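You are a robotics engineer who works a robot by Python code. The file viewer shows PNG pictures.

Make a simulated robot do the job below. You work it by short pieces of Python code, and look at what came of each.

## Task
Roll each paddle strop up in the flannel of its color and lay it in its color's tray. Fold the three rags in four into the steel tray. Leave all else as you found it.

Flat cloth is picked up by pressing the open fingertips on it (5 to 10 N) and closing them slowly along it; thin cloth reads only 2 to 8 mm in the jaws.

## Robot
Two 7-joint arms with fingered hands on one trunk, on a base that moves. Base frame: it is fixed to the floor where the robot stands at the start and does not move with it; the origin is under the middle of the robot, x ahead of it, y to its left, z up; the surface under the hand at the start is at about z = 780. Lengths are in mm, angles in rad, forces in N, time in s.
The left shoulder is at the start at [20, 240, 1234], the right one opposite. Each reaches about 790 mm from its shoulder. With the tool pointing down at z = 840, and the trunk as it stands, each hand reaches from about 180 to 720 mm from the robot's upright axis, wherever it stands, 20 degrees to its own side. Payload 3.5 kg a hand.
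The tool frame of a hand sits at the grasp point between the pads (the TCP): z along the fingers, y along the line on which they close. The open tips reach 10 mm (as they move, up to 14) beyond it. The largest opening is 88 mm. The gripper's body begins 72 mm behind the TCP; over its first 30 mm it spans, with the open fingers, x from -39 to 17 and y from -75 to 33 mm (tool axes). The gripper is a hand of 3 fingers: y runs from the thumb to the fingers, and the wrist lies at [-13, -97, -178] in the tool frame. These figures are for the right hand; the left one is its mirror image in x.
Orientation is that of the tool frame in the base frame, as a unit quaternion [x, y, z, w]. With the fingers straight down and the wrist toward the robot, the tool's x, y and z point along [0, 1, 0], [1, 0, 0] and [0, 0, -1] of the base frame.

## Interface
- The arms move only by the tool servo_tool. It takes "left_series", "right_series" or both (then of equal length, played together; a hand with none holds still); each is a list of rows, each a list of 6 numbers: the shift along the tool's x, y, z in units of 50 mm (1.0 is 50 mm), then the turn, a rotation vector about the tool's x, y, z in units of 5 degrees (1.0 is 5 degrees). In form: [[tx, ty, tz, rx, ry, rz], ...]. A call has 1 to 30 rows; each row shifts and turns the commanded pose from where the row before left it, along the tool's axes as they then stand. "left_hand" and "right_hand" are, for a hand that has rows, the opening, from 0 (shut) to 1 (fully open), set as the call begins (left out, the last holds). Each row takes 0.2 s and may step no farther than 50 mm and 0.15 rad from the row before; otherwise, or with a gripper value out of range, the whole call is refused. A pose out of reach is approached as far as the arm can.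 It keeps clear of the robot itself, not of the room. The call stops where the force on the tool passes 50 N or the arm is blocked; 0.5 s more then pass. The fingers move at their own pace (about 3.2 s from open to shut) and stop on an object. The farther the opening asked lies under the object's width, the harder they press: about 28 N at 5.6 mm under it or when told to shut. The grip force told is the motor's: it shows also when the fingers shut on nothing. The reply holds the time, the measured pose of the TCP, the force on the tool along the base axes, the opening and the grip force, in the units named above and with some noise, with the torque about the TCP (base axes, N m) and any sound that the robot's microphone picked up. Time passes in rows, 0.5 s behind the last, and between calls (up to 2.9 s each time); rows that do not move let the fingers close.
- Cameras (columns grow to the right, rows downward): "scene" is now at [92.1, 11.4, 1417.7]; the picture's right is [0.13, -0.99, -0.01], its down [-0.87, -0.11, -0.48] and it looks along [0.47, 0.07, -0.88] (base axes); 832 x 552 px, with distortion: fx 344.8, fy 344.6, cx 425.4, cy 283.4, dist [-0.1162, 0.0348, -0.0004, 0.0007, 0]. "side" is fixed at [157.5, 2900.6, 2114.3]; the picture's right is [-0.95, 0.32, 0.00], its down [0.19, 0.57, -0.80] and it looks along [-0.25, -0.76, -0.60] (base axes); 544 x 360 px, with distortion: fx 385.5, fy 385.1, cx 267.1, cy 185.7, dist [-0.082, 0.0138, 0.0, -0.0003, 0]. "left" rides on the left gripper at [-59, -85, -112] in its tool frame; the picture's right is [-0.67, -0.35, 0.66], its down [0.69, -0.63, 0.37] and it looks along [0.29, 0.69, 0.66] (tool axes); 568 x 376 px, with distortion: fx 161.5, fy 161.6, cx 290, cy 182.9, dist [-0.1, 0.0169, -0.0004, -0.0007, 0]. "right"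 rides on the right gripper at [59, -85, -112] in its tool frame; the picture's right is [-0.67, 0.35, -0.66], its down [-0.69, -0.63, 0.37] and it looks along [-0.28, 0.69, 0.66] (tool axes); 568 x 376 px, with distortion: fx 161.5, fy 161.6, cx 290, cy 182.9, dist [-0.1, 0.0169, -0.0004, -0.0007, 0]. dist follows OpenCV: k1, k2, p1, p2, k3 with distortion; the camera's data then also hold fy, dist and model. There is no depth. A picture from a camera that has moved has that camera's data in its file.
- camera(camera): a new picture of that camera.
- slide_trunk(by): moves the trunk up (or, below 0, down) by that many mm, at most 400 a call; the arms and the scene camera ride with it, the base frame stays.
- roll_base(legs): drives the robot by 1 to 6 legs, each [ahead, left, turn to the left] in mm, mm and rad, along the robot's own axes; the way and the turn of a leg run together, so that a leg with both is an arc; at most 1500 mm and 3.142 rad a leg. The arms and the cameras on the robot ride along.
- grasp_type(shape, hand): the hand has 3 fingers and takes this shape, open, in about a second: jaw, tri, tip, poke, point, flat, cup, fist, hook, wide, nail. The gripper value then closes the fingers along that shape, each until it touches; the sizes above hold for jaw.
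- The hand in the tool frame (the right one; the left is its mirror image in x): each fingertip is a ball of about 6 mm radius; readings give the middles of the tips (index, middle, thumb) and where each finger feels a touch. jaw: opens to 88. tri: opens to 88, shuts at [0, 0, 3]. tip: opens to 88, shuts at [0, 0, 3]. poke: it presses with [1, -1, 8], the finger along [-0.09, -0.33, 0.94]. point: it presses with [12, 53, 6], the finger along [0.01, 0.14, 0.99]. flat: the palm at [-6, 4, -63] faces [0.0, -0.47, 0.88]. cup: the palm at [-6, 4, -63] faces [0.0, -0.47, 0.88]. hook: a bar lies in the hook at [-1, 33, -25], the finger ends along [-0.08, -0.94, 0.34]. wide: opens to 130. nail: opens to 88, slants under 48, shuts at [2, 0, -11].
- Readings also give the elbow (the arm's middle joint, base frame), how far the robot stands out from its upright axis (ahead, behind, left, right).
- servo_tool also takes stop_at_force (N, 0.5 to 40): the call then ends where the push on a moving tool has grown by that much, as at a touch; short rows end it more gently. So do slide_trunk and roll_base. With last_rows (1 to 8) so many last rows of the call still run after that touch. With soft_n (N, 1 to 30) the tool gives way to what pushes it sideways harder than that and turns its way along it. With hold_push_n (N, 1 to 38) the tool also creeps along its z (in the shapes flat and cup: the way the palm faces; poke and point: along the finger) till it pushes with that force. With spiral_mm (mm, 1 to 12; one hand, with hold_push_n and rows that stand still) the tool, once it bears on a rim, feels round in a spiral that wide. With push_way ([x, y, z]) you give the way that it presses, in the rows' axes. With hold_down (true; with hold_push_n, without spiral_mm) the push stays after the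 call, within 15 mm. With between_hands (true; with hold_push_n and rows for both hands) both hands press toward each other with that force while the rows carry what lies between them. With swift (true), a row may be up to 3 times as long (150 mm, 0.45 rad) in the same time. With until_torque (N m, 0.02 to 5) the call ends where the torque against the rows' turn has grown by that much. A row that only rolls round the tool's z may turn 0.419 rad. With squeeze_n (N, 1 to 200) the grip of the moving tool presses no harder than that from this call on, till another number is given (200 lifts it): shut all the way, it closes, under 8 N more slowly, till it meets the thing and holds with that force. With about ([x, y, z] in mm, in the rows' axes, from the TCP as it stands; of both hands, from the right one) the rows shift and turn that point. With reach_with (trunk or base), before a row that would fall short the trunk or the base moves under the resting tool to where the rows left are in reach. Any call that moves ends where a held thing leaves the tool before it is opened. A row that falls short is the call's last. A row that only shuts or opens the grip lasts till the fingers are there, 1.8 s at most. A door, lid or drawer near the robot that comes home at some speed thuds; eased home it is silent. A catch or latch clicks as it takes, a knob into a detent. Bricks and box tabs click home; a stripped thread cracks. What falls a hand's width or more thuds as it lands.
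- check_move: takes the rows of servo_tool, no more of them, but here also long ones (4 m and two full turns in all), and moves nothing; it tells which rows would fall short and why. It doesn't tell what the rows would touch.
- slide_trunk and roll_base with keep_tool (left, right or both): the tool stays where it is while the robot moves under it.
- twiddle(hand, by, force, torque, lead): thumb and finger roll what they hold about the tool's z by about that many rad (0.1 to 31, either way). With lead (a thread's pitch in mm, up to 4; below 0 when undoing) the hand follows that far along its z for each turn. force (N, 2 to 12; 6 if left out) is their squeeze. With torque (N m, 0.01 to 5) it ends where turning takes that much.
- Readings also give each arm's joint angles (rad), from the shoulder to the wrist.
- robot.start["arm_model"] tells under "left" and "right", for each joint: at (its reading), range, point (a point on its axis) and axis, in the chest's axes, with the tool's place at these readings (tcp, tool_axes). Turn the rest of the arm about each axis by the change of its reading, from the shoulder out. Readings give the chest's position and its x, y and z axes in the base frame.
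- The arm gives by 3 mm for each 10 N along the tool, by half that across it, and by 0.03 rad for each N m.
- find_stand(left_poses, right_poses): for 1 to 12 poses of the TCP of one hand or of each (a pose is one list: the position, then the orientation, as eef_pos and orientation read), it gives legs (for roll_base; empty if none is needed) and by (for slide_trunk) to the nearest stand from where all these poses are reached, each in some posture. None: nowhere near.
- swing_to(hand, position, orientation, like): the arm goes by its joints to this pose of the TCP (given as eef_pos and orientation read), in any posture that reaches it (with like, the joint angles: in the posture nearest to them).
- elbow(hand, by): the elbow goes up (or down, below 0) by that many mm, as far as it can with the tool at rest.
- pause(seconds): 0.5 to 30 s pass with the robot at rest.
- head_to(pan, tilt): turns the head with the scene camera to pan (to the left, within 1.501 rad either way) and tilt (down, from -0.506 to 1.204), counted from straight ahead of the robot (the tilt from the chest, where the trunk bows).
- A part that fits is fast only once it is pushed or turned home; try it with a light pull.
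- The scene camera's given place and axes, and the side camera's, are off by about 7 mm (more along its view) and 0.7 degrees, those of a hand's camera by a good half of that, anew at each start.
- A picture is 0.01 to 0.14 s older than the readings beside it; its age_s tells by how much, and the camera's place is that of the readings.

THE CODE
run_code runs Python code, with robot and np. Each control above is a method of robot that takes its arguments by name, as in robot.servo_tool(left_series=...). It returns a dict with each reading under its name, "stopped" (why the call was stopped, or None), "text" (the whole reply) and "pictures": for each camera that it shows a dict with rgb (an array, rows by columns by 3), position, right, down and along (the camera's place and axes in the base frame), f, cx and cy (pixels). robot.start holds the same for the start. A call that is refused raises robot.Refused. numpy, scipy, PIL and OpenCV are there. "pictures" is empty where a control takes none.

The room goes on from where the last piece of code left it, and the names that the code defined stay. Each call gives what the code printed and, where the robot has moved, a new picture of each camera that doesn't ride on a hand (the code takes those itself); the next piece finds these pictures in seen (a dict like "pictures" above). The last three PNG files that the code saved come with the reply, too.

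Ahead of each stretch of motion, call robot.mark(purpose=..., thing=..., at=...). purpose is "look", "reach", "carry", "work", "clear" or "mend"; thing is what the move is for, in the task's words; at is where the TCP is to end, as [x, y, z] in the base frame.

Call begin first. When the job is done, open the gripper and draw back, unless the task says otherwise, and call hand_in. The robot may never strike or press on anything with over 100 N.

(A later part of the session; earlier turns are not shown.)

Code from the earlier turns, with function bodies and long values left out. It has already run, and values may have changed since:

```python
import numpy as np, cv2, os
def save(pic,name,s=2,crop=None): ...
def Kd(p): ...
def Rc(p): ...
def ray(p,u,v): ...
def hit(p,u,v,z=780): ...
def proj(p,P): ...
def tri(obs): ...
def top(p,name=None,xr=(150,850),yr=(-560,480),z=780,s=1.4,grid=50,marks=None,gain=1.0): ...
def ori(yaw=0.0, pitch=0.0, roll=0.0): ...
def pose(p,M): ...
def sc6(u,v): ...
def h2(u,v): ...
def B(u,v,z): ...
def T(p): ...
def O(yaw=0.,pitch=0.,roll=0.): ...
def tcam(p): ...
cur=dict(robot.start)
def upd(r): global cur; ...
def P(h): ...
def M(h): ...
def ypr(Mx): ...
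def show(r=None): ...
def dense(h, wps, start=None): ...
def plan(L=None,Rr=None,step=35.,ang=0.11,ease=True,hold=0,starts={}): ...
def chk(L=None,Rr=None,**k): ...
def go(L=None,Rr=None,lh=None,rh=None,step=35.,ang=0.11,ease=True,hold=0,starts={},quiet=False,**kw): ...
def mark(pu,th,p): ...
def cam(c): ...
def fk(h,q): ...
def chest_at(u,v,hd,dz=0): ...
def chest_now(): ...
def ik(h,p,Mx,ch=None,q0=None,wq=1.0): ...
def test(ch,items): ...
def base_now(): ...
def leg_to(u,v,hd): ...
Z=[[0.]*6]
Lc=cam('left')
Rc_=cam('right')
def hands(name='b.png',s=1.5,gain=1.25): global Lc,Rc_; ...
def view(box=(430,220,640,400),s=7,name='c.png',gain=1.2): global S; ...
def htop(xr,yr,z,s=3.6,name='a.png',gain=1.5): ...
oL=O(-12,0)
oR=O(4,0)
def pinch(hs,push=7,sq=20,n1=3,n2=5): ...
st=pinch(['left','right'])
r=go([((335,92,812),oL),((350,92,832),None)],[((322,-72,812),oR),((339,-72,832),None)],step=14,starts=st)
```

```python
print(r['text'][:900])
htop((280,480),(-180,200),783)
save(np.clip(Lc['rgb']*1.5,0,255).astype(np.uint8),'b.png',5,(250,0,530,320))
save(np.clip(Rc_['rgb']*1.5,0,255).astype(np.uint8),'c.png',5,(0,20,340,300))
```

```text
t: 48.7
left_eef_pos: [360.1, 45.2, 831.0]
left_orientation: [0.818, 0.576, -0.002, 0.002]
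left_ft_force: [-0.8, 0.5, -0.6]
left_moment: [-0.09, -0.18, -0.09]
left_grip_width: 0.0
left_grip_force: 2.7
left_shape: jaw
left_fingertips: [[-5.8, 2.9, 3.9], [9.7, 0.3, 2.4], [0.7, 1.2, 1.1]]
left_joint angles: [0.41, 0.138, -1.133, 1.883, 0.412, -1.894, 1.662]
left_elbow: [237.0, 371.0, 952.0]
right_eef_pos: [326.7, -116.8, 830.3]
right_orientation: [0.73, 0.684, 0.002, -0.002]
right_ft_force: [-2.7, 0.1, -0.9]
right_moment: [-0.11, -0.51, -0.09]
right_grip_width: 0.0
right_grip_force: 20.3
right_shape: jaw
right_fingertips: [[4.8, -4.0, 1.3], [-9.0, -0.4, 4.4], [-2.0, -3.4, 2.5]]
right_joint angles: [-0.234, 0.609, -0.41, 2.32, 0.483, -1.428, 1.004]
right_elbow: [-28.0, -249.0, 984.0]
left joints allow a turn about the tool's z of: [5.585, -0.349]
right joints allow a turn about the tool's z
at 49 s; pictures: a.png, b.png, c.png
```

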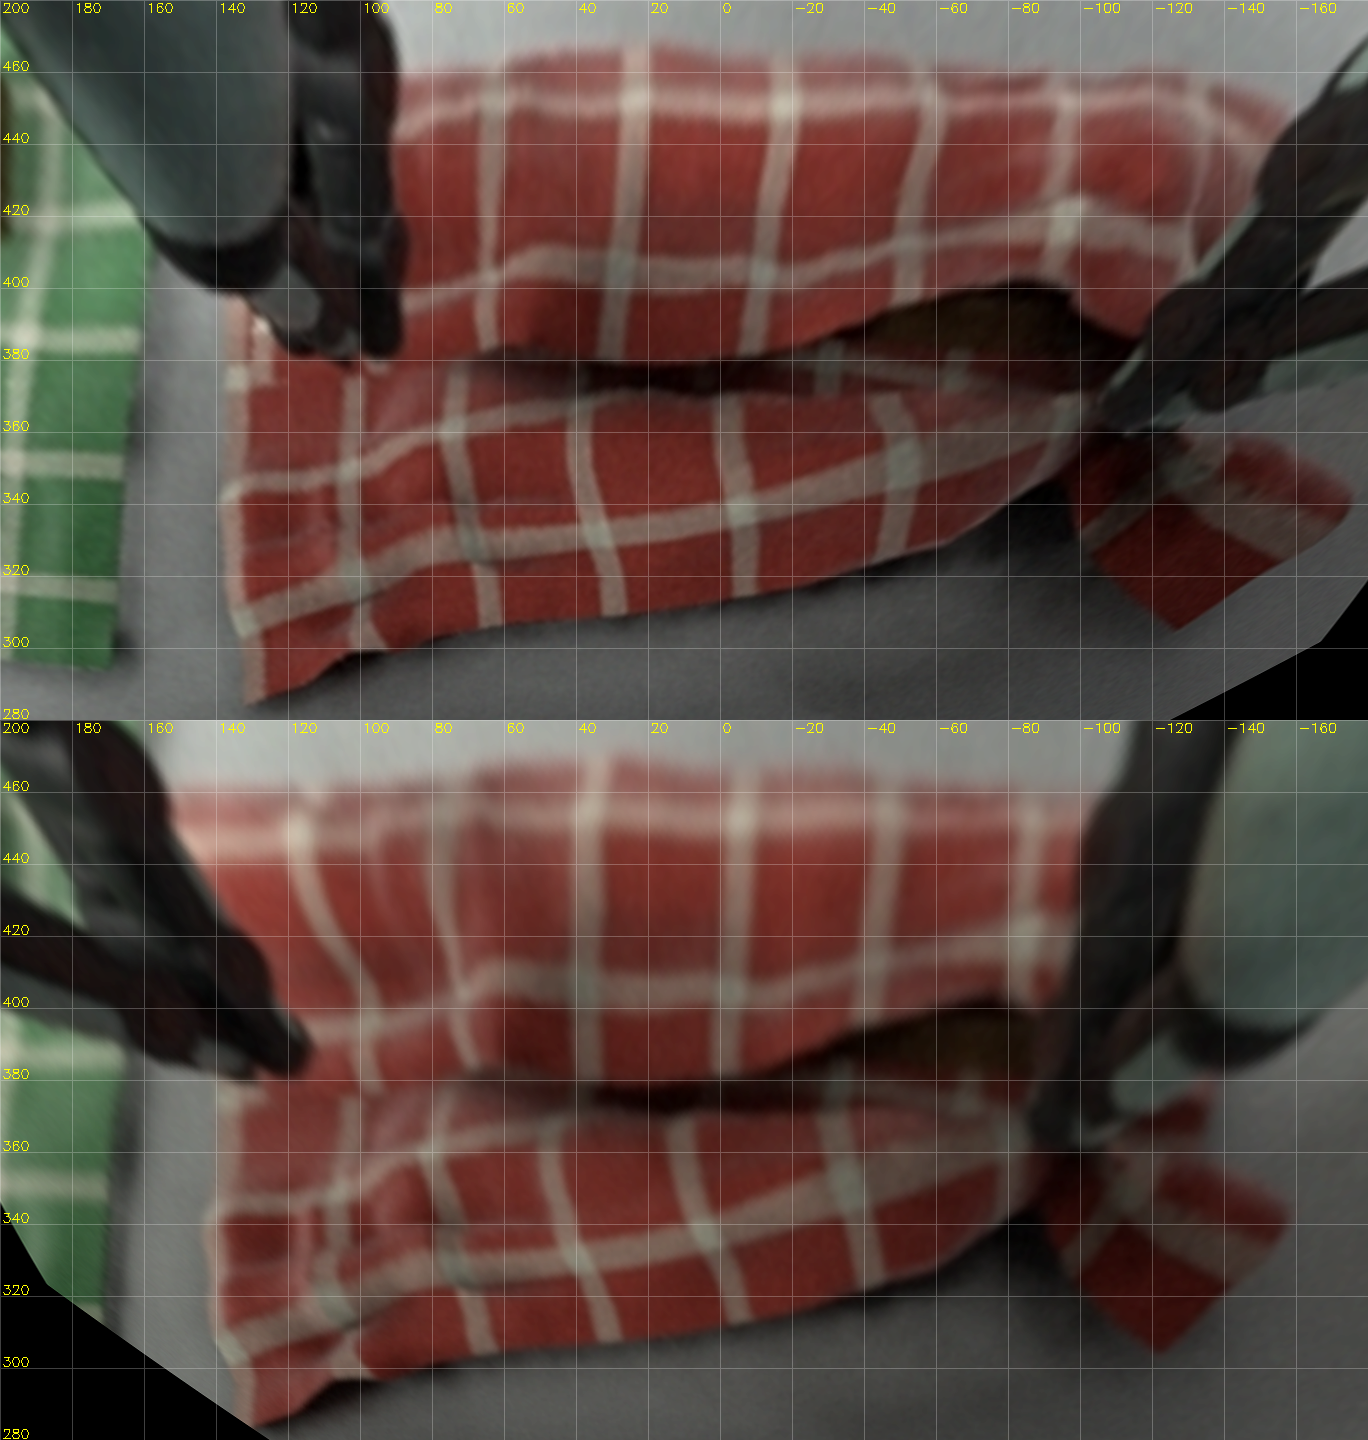

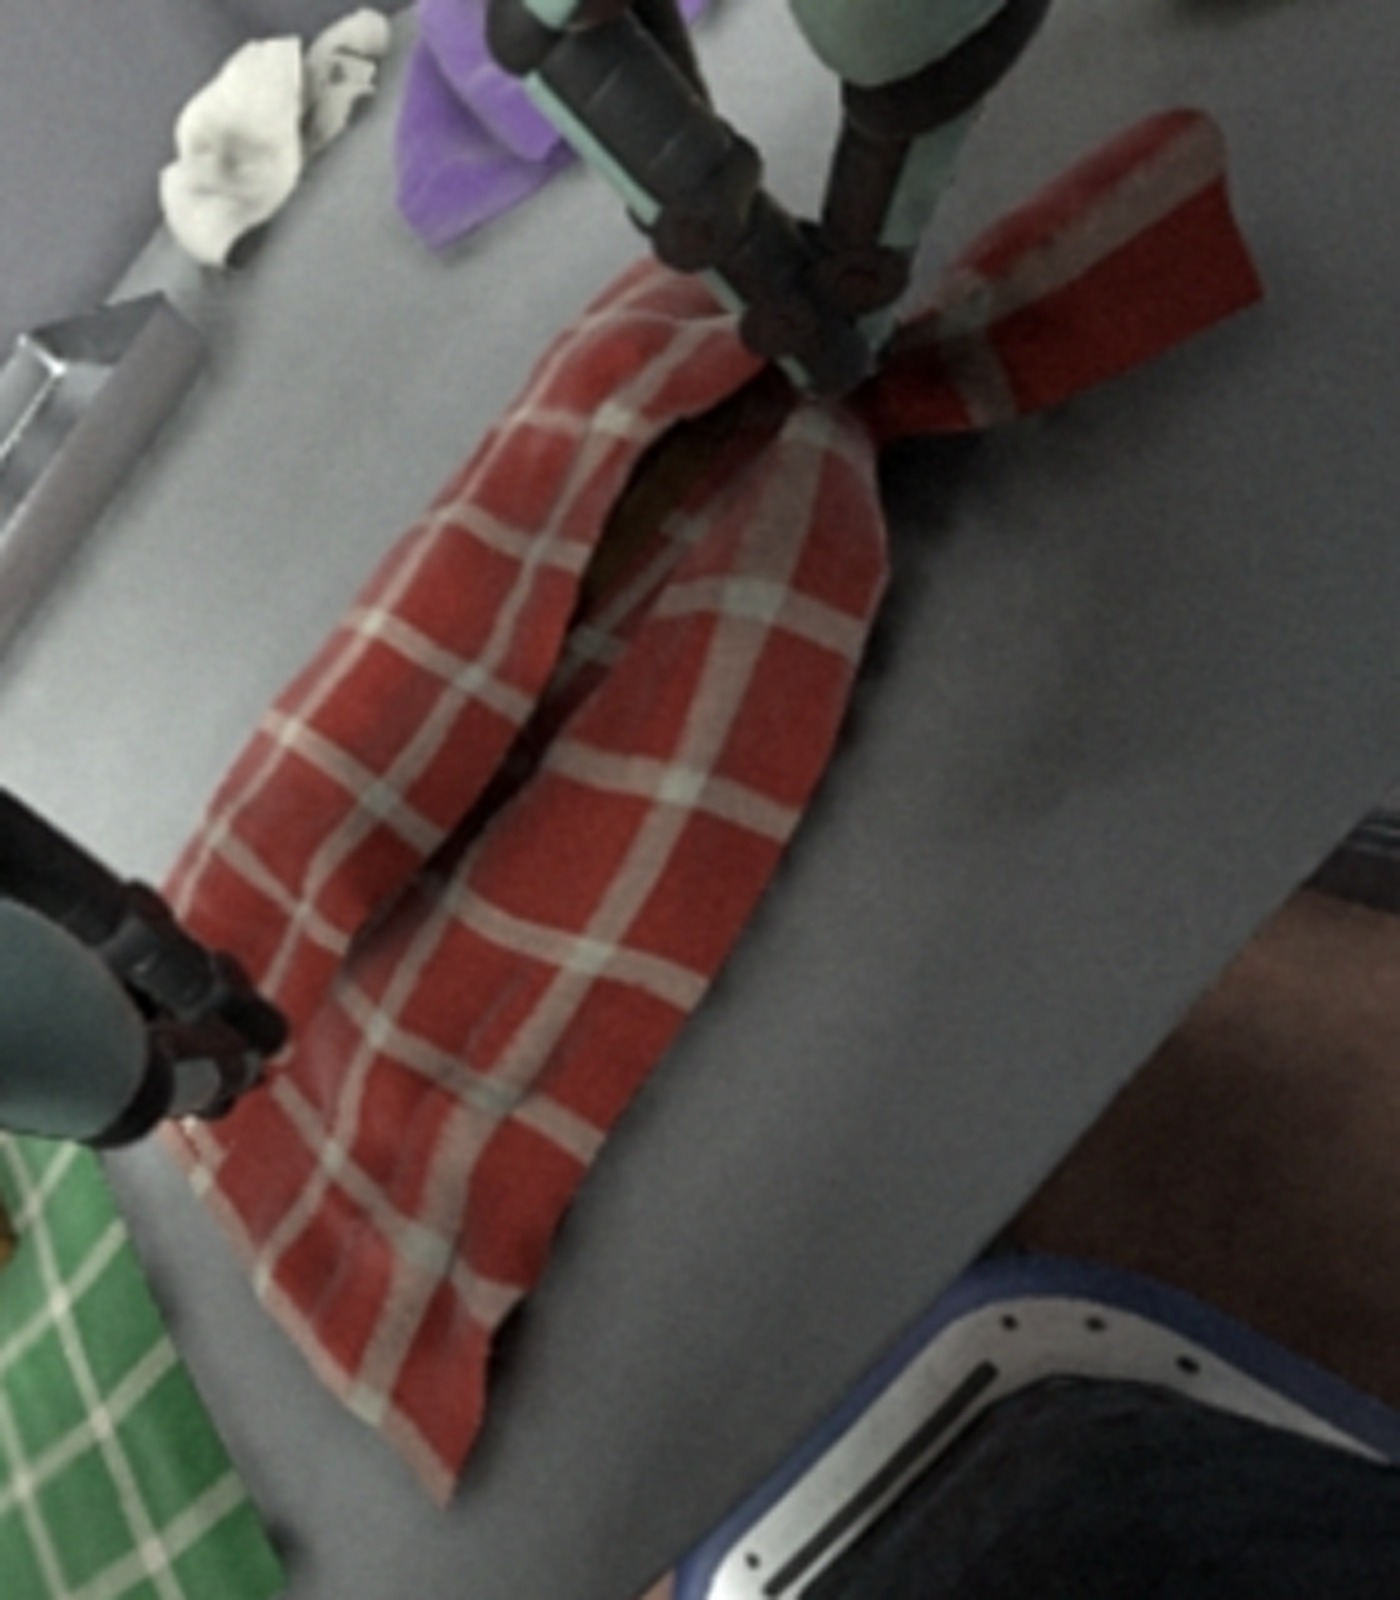

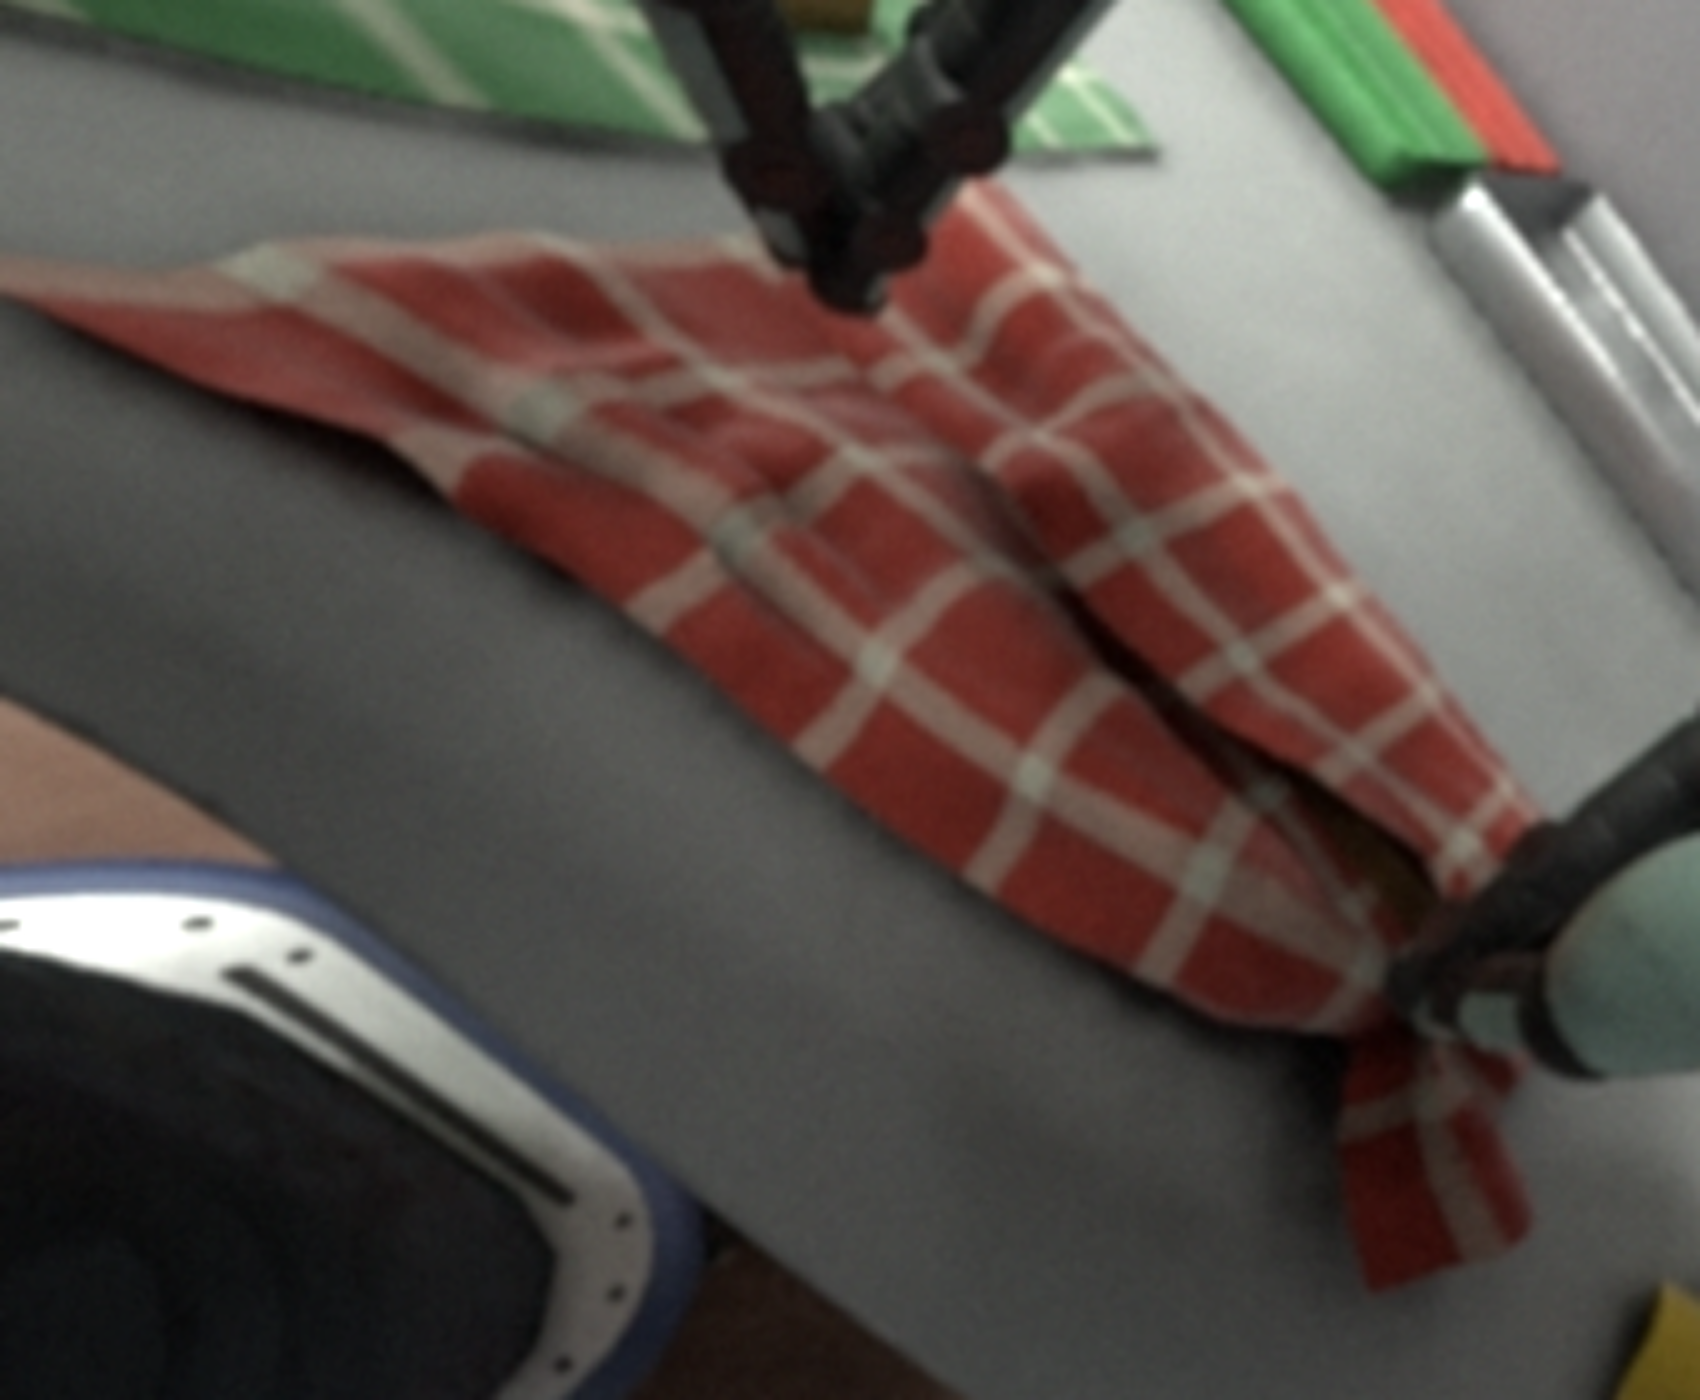

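```python
mark('mend','red flannel, near edge',(324,94,791))
oL=O(-4,0)
r=go([((334,93,818),oL),((324,94,805),None),((324,94,793),None)],None,lh=0.35,step=7)
st=pinch(['left'],sq=12)
print(cur['left_fingertips'],cur['right_fingertips'])
mark('work','red flannel, second turn over the strop',(345,92,830))
r=go([((331,93,812),oL),((346,92,830),O(-10,0))],None,step=12,starts=st)
print(cur['left_fingertips'],cur['right_fingertips'])
hands('b.png',gain=1.5);view((430,250,640,430))
```

```text
L p [323.3  94.7 793.6] ypr [-4.   0.2  0.3] F [ 1.3 -0.2  0.8] w 30.4 gf 0.0 elb [156. 391. 942.] q [0.319, 0.103, -1.208, 1.796, 0.267, -1.899, 1.824]
R p [339.8 -72.5 830.7] ypr [ 3.9 -0.   0.3] F [-2.7  0.1 -0.9] w 0.0 gf 3.4 elb [   5. -251.  984.] q [-0.232, 0.609, -0.41, 2.318, 0.483, -1.426, 1.004]
t 51.4 base [ 38.7 154.5] -0.0 trunk [-308.0, 146.0]
pressed [(array([323.9,  94. , 790.2]), 6.6, 32.3)] None
shut [(array([322.8,  93.4, 791.2]), 6.5, 0.0, 11.6)] None
[[-7.4, -1.2, 1.4], [11.6, 0.1, 4.2], [2.1, -8.3, 4.0]] [[7.2, 1.2, 3.0], [-10.2, 1.8, 3.0], [-2.3, -1.8, -0.3]]
L p [346.8  92.6 829.5] ypr [-9.9 -0.   0. ] F [-0.4 -0.1  0.4] w 0.0 gf 12.2 elb [175. 393. 948.] q [0.375, 0.112, -1.124, 1.874, 0.379, -1.92, 1.676]
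R p [340.  -72.5 830.7] ypr [ 3.9 -0.   0.3] F [-3.1 -0.  -0.7] w 0.0 gf 2.9 elb [   5. -251.  984.] q [-0.232, 0.609, -0.41, 2.318, 0.483, -1.428, 1.004]
t 57.2 base [ 38.7 154.5] -0.0 trunk [-309.0, 146.0]
[[-9.1, -0.7, 3.2], [11.6, 0.1, 4.2], [0.1, -6.4, 4.4]] [[7.1, -0.2, 3.2], [-10.2, 1.8, 3.0], [-1.6, -3.2, 0.1]]
at 57 s; pictures: scene, side, b.png, c.png
```

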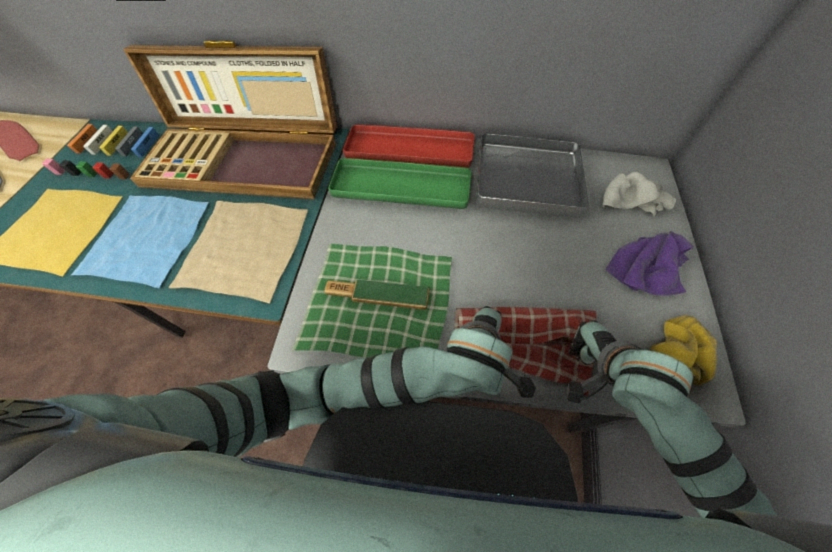

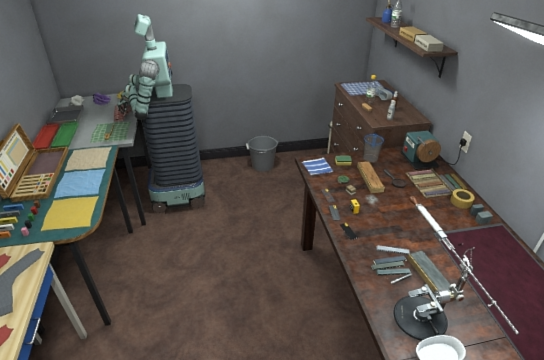

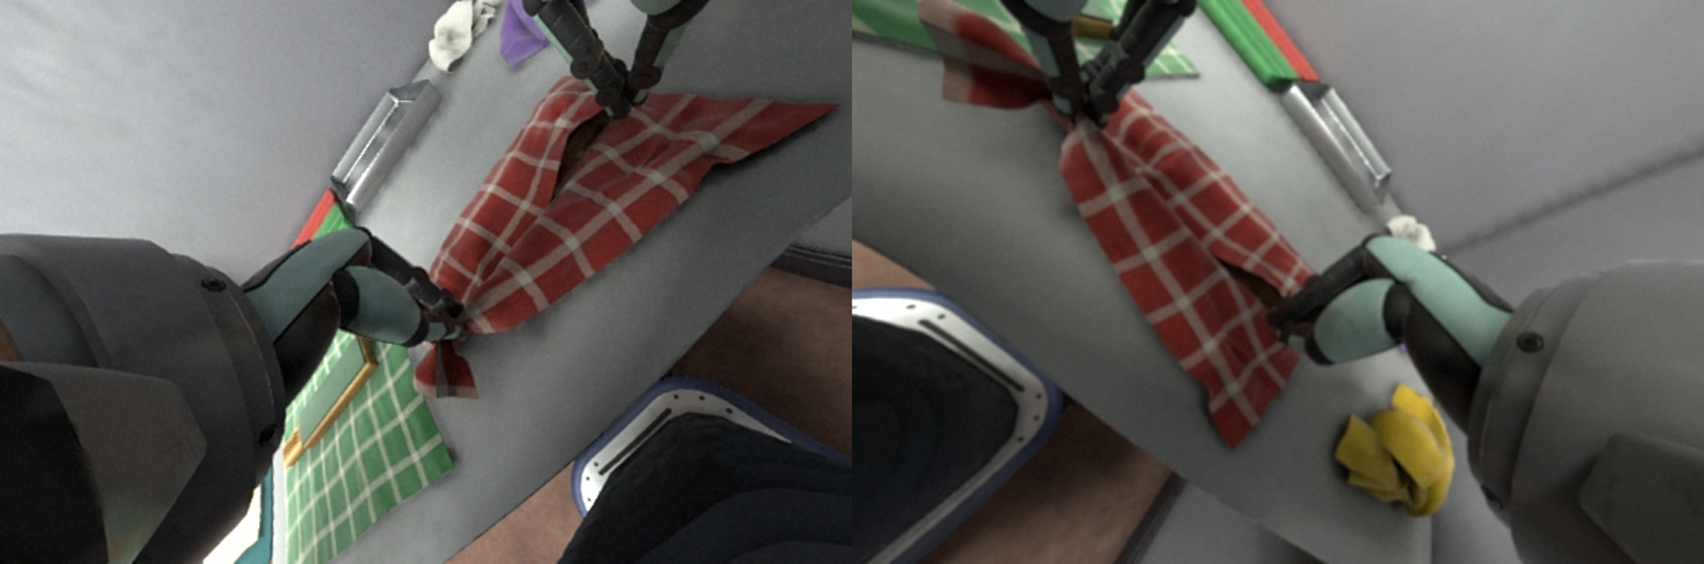

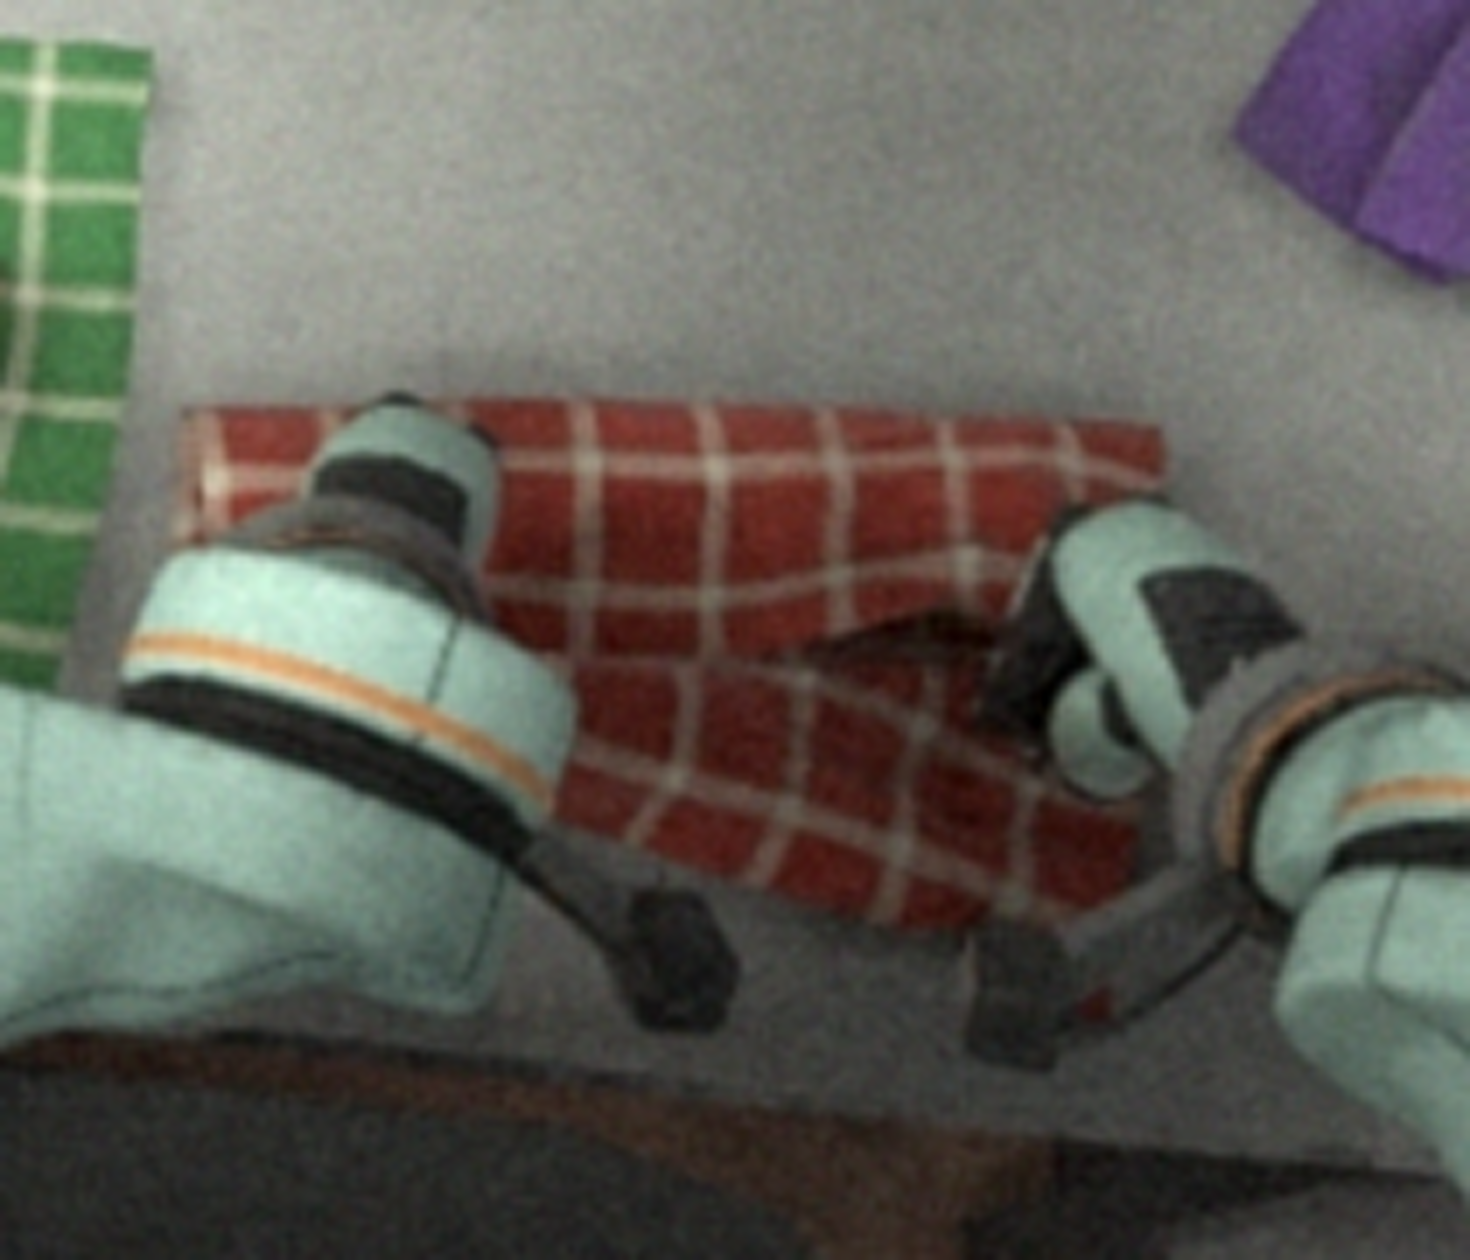

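```python
htop((250,460),(-180,200),783)
```

```text
at 57 s; pictures: a.png
```

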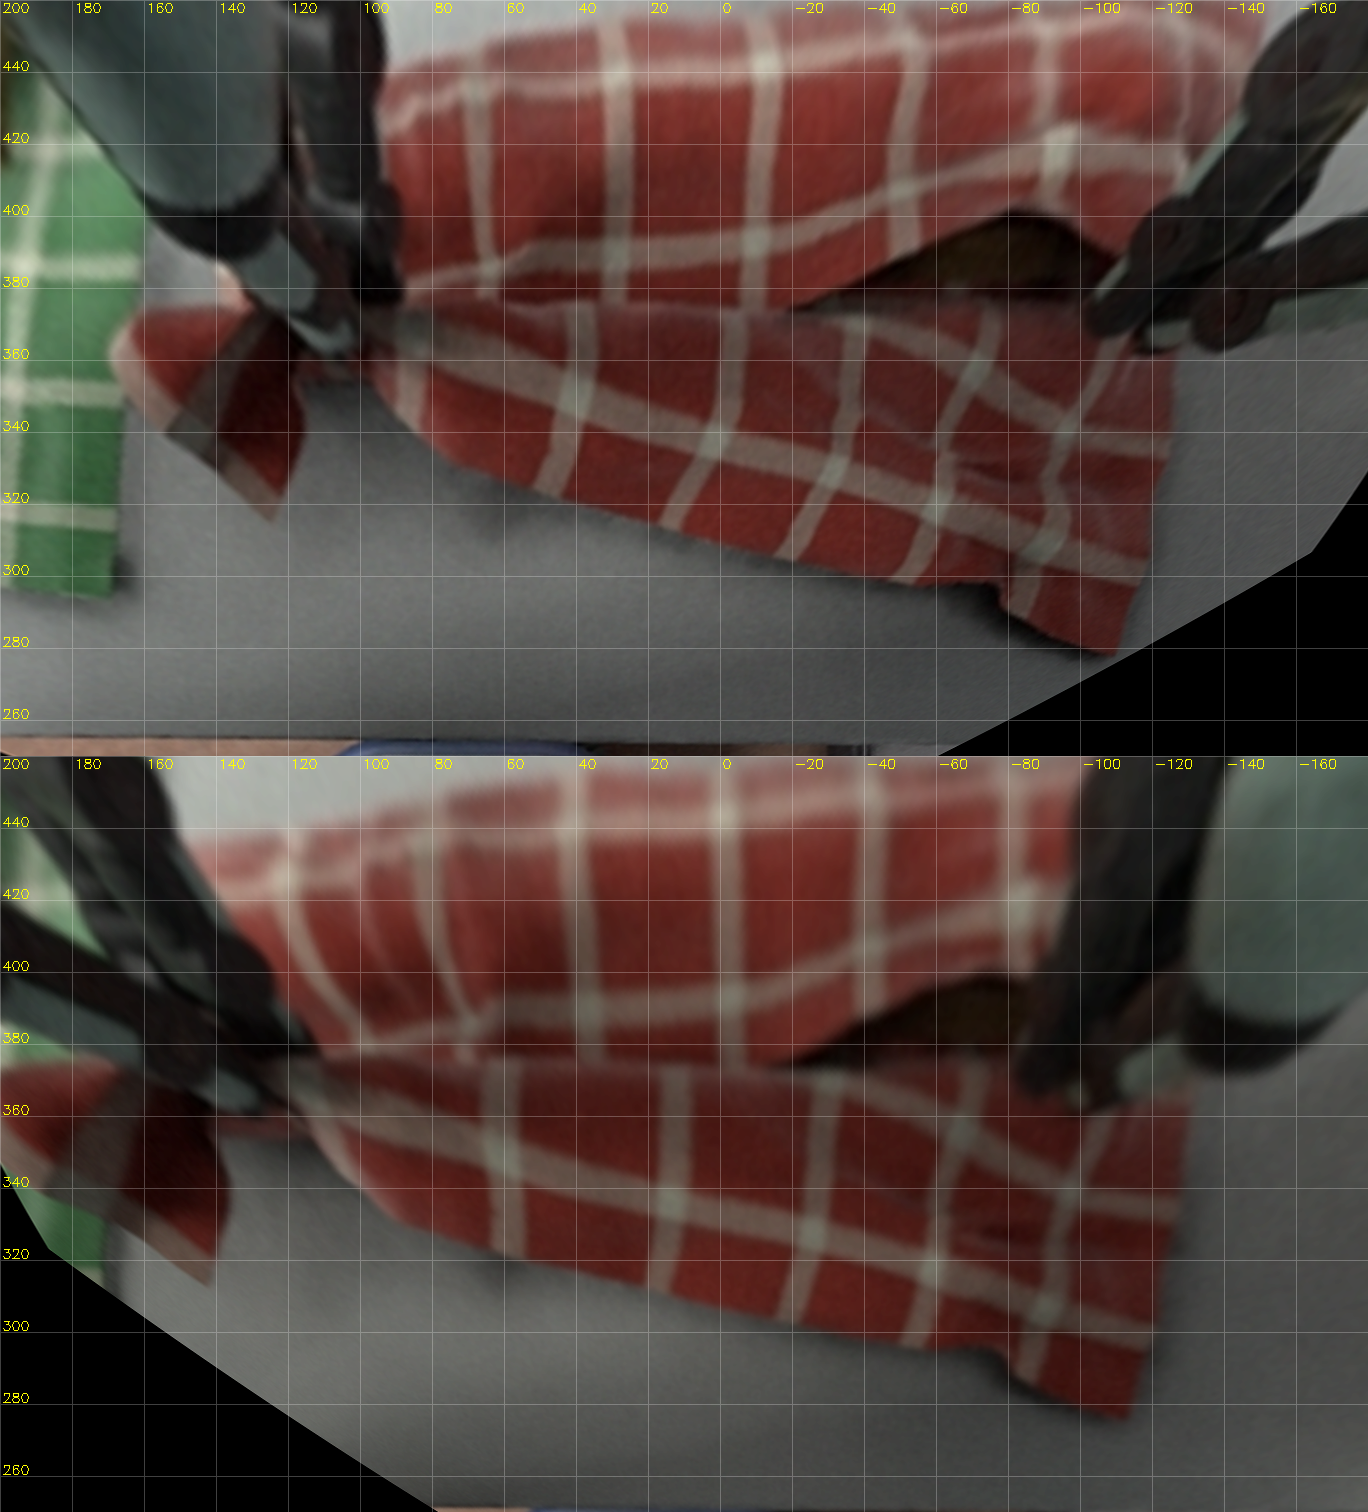

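```python
mark('mend','red flannel, near edge',(320,-67,791))
oR=O(0,0)
r=go([(P('left'),None)]*3,[((328,-68,818),oR),((320,-67,805),None),((320,-67,793),None)],rh=0.35,step=7,squeeze_n=8)
st=pinch(['right'],sq=8)
print(cur['left_fingertips'],cur['right_fingertips'])
mark('work','red flannel, second turn over the strop',(345,-67,830))
r=go(None,[((328,-67,812),oR),((346,-67,830),O(4,0))],step=12,starts=st)
print(cur['left_fingertips'],cur['right_fingertips'])
hands('b.png',gain=1.5);view((430,250,640,430))
```

```text
L p [346.7  92.8 829.3] ypr [-9.9 -0.   0. ] F [-0.5 -0.1  0.4] w 0.0 gf 8.1 elb [175. 393. 948.] q [0.374, 0.112, -1.124, 1.874, 0.379, -1.918, 1.676]
R p [319.1 -67.1 792.8] ypr [ 0.1 -0.1 -0.4] F [-1.6 -2.3  1. ] w 29.8 gf 0.2 elb [ -21. -232.  980.] q [-0.309, 0.548, -0.475, 2.241, 0.276, -1.318, 1.04]
t 59.1 base [ 38.7 154.5] -0.0 trunk [-309.0, 146.0]
pressed [(array([319.6, -66.7, 790.8]), 6.1, 30.1)] None
shut [(array([319.2, -66.5, 791. ]), 6.6, 0.0, 7.8)] None
[[-5.6, 1.0, 2.1], [10.9, 2.0, 4.5], [2.5, -7.6, 4.6]] [[1.9, 3.4, 3.2], [-9.6, 0.5, 4.3], [-1.4, -8.4, 2.6]]
L p [346.8  92.8 829.2] ypr [-9.9 -0.   0. ] F [-0.   0.3  0.6] w 0.0 gf 7.9 elb [175. 393. 948.] q [0.374, 0.112, -1.124, 1.874, 0.379, -1.92, 1.676]
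R p [346.  -67.3 830.1] ypr [ 4.  -0.2 -0.1] F [-1.6 -0.3 -1.8] w 0.0 gf 7.8 elb [  11. -242.  977.] q [-0.209, 0.572, -0.412, 2.302, 0.485, -1.459, 0.991]
t 64.2 base [ 38.7 154.5] -0.0 trunk [-309.0, 146.0]
[[-5.6, 1.0, 2.1], [10.9, 2.0, 4.5], [2.5, -7.6, 4.6]] [[1.9, 3.4, 3.2], [-9.6, 0.5, 4.3], [-1.4, -8.4, 2.6]]
at 64 s; pictures: scene, side, b.png, c.png
```

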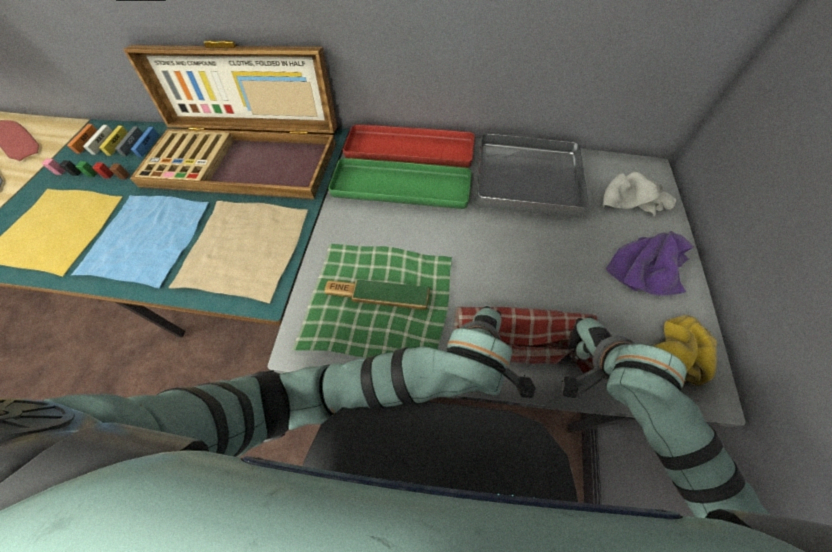

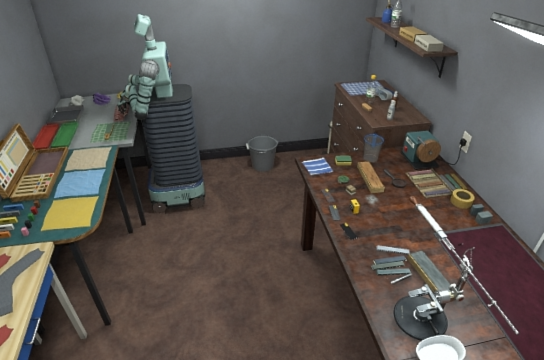

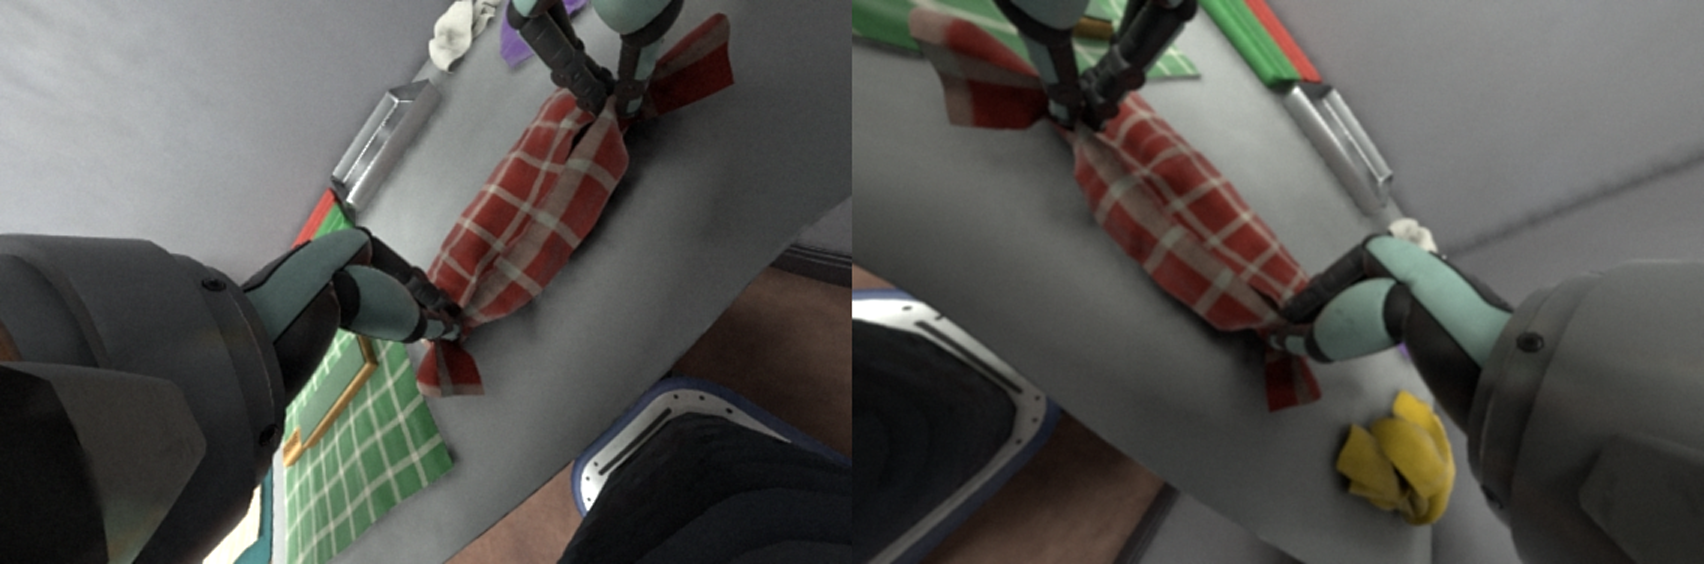

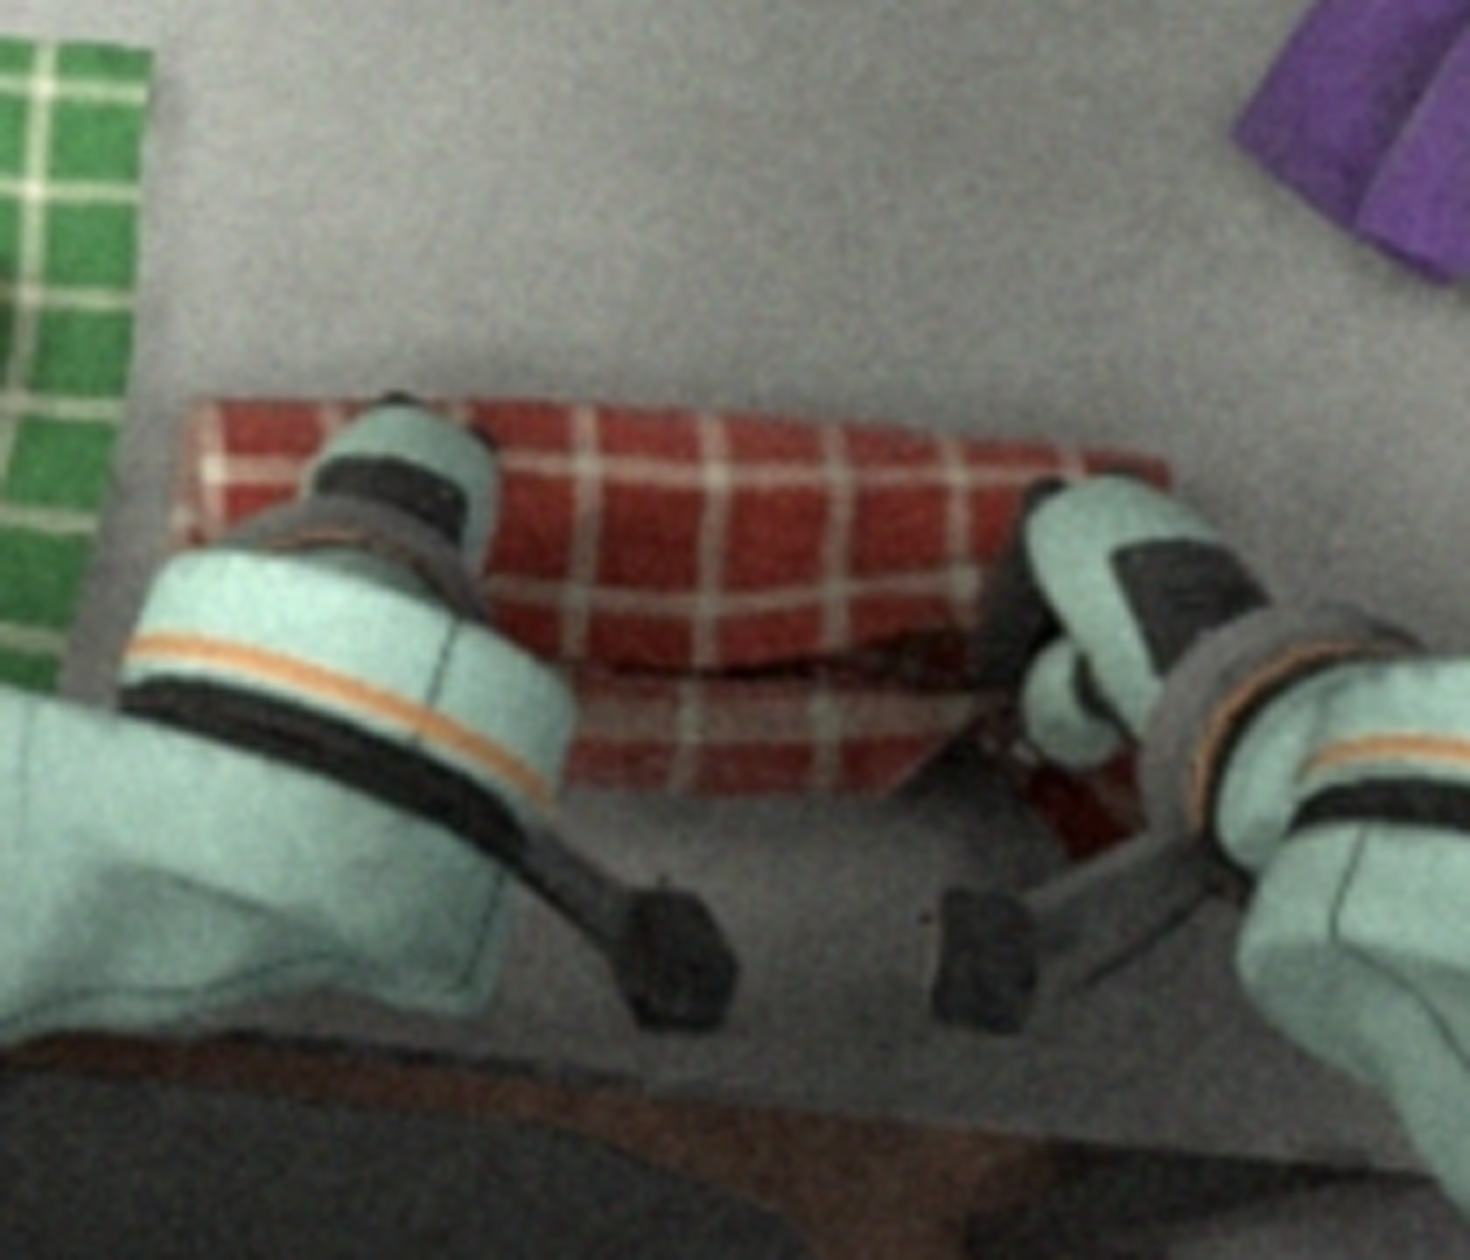

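```python
mark('work','red flannel, second turn over the strop',(432,12,818))
r=go([((380,92,841),O(-10,-8)),((412,93,828),O(-10,-15)),((432,94,818),O(-10,-15))],[((382,-68,841),O(6,-8)),((416,-69,830),O(8,-15)),((436,-70,821),O(8,-15))],step=12)
hands('b.png',gain=1.5);view((430,220,640,400));htop((340,520),(-180,200),805)
```

```text
L p [432.1  94.6 818.1] ypr [-10.1 -15.    0.1] F [-0.4  1.2  0.1] w 0.0 gf 7.8 elb [233. 357. 978.] q [0.581, 0.01, -0.841, 1.506, 0.712, -1.874, 1.44]
R p [436.8 -70.2 820.8] ypr [  8.  -14.5   0.3] F [-1.5 -1.6  1.2] w 0.0 gf 8.4 elb [ 139. -224.  971.] q [0.195, 0.511, -0.354, 1.923, 0.939, -1.759, 0.939]
t 66.6 base [ 38.7 154.5] -0.0 trunk [-309.0, 146.0]
at 67 s; pictures: scene, side, b.png, c.png, a.png
```

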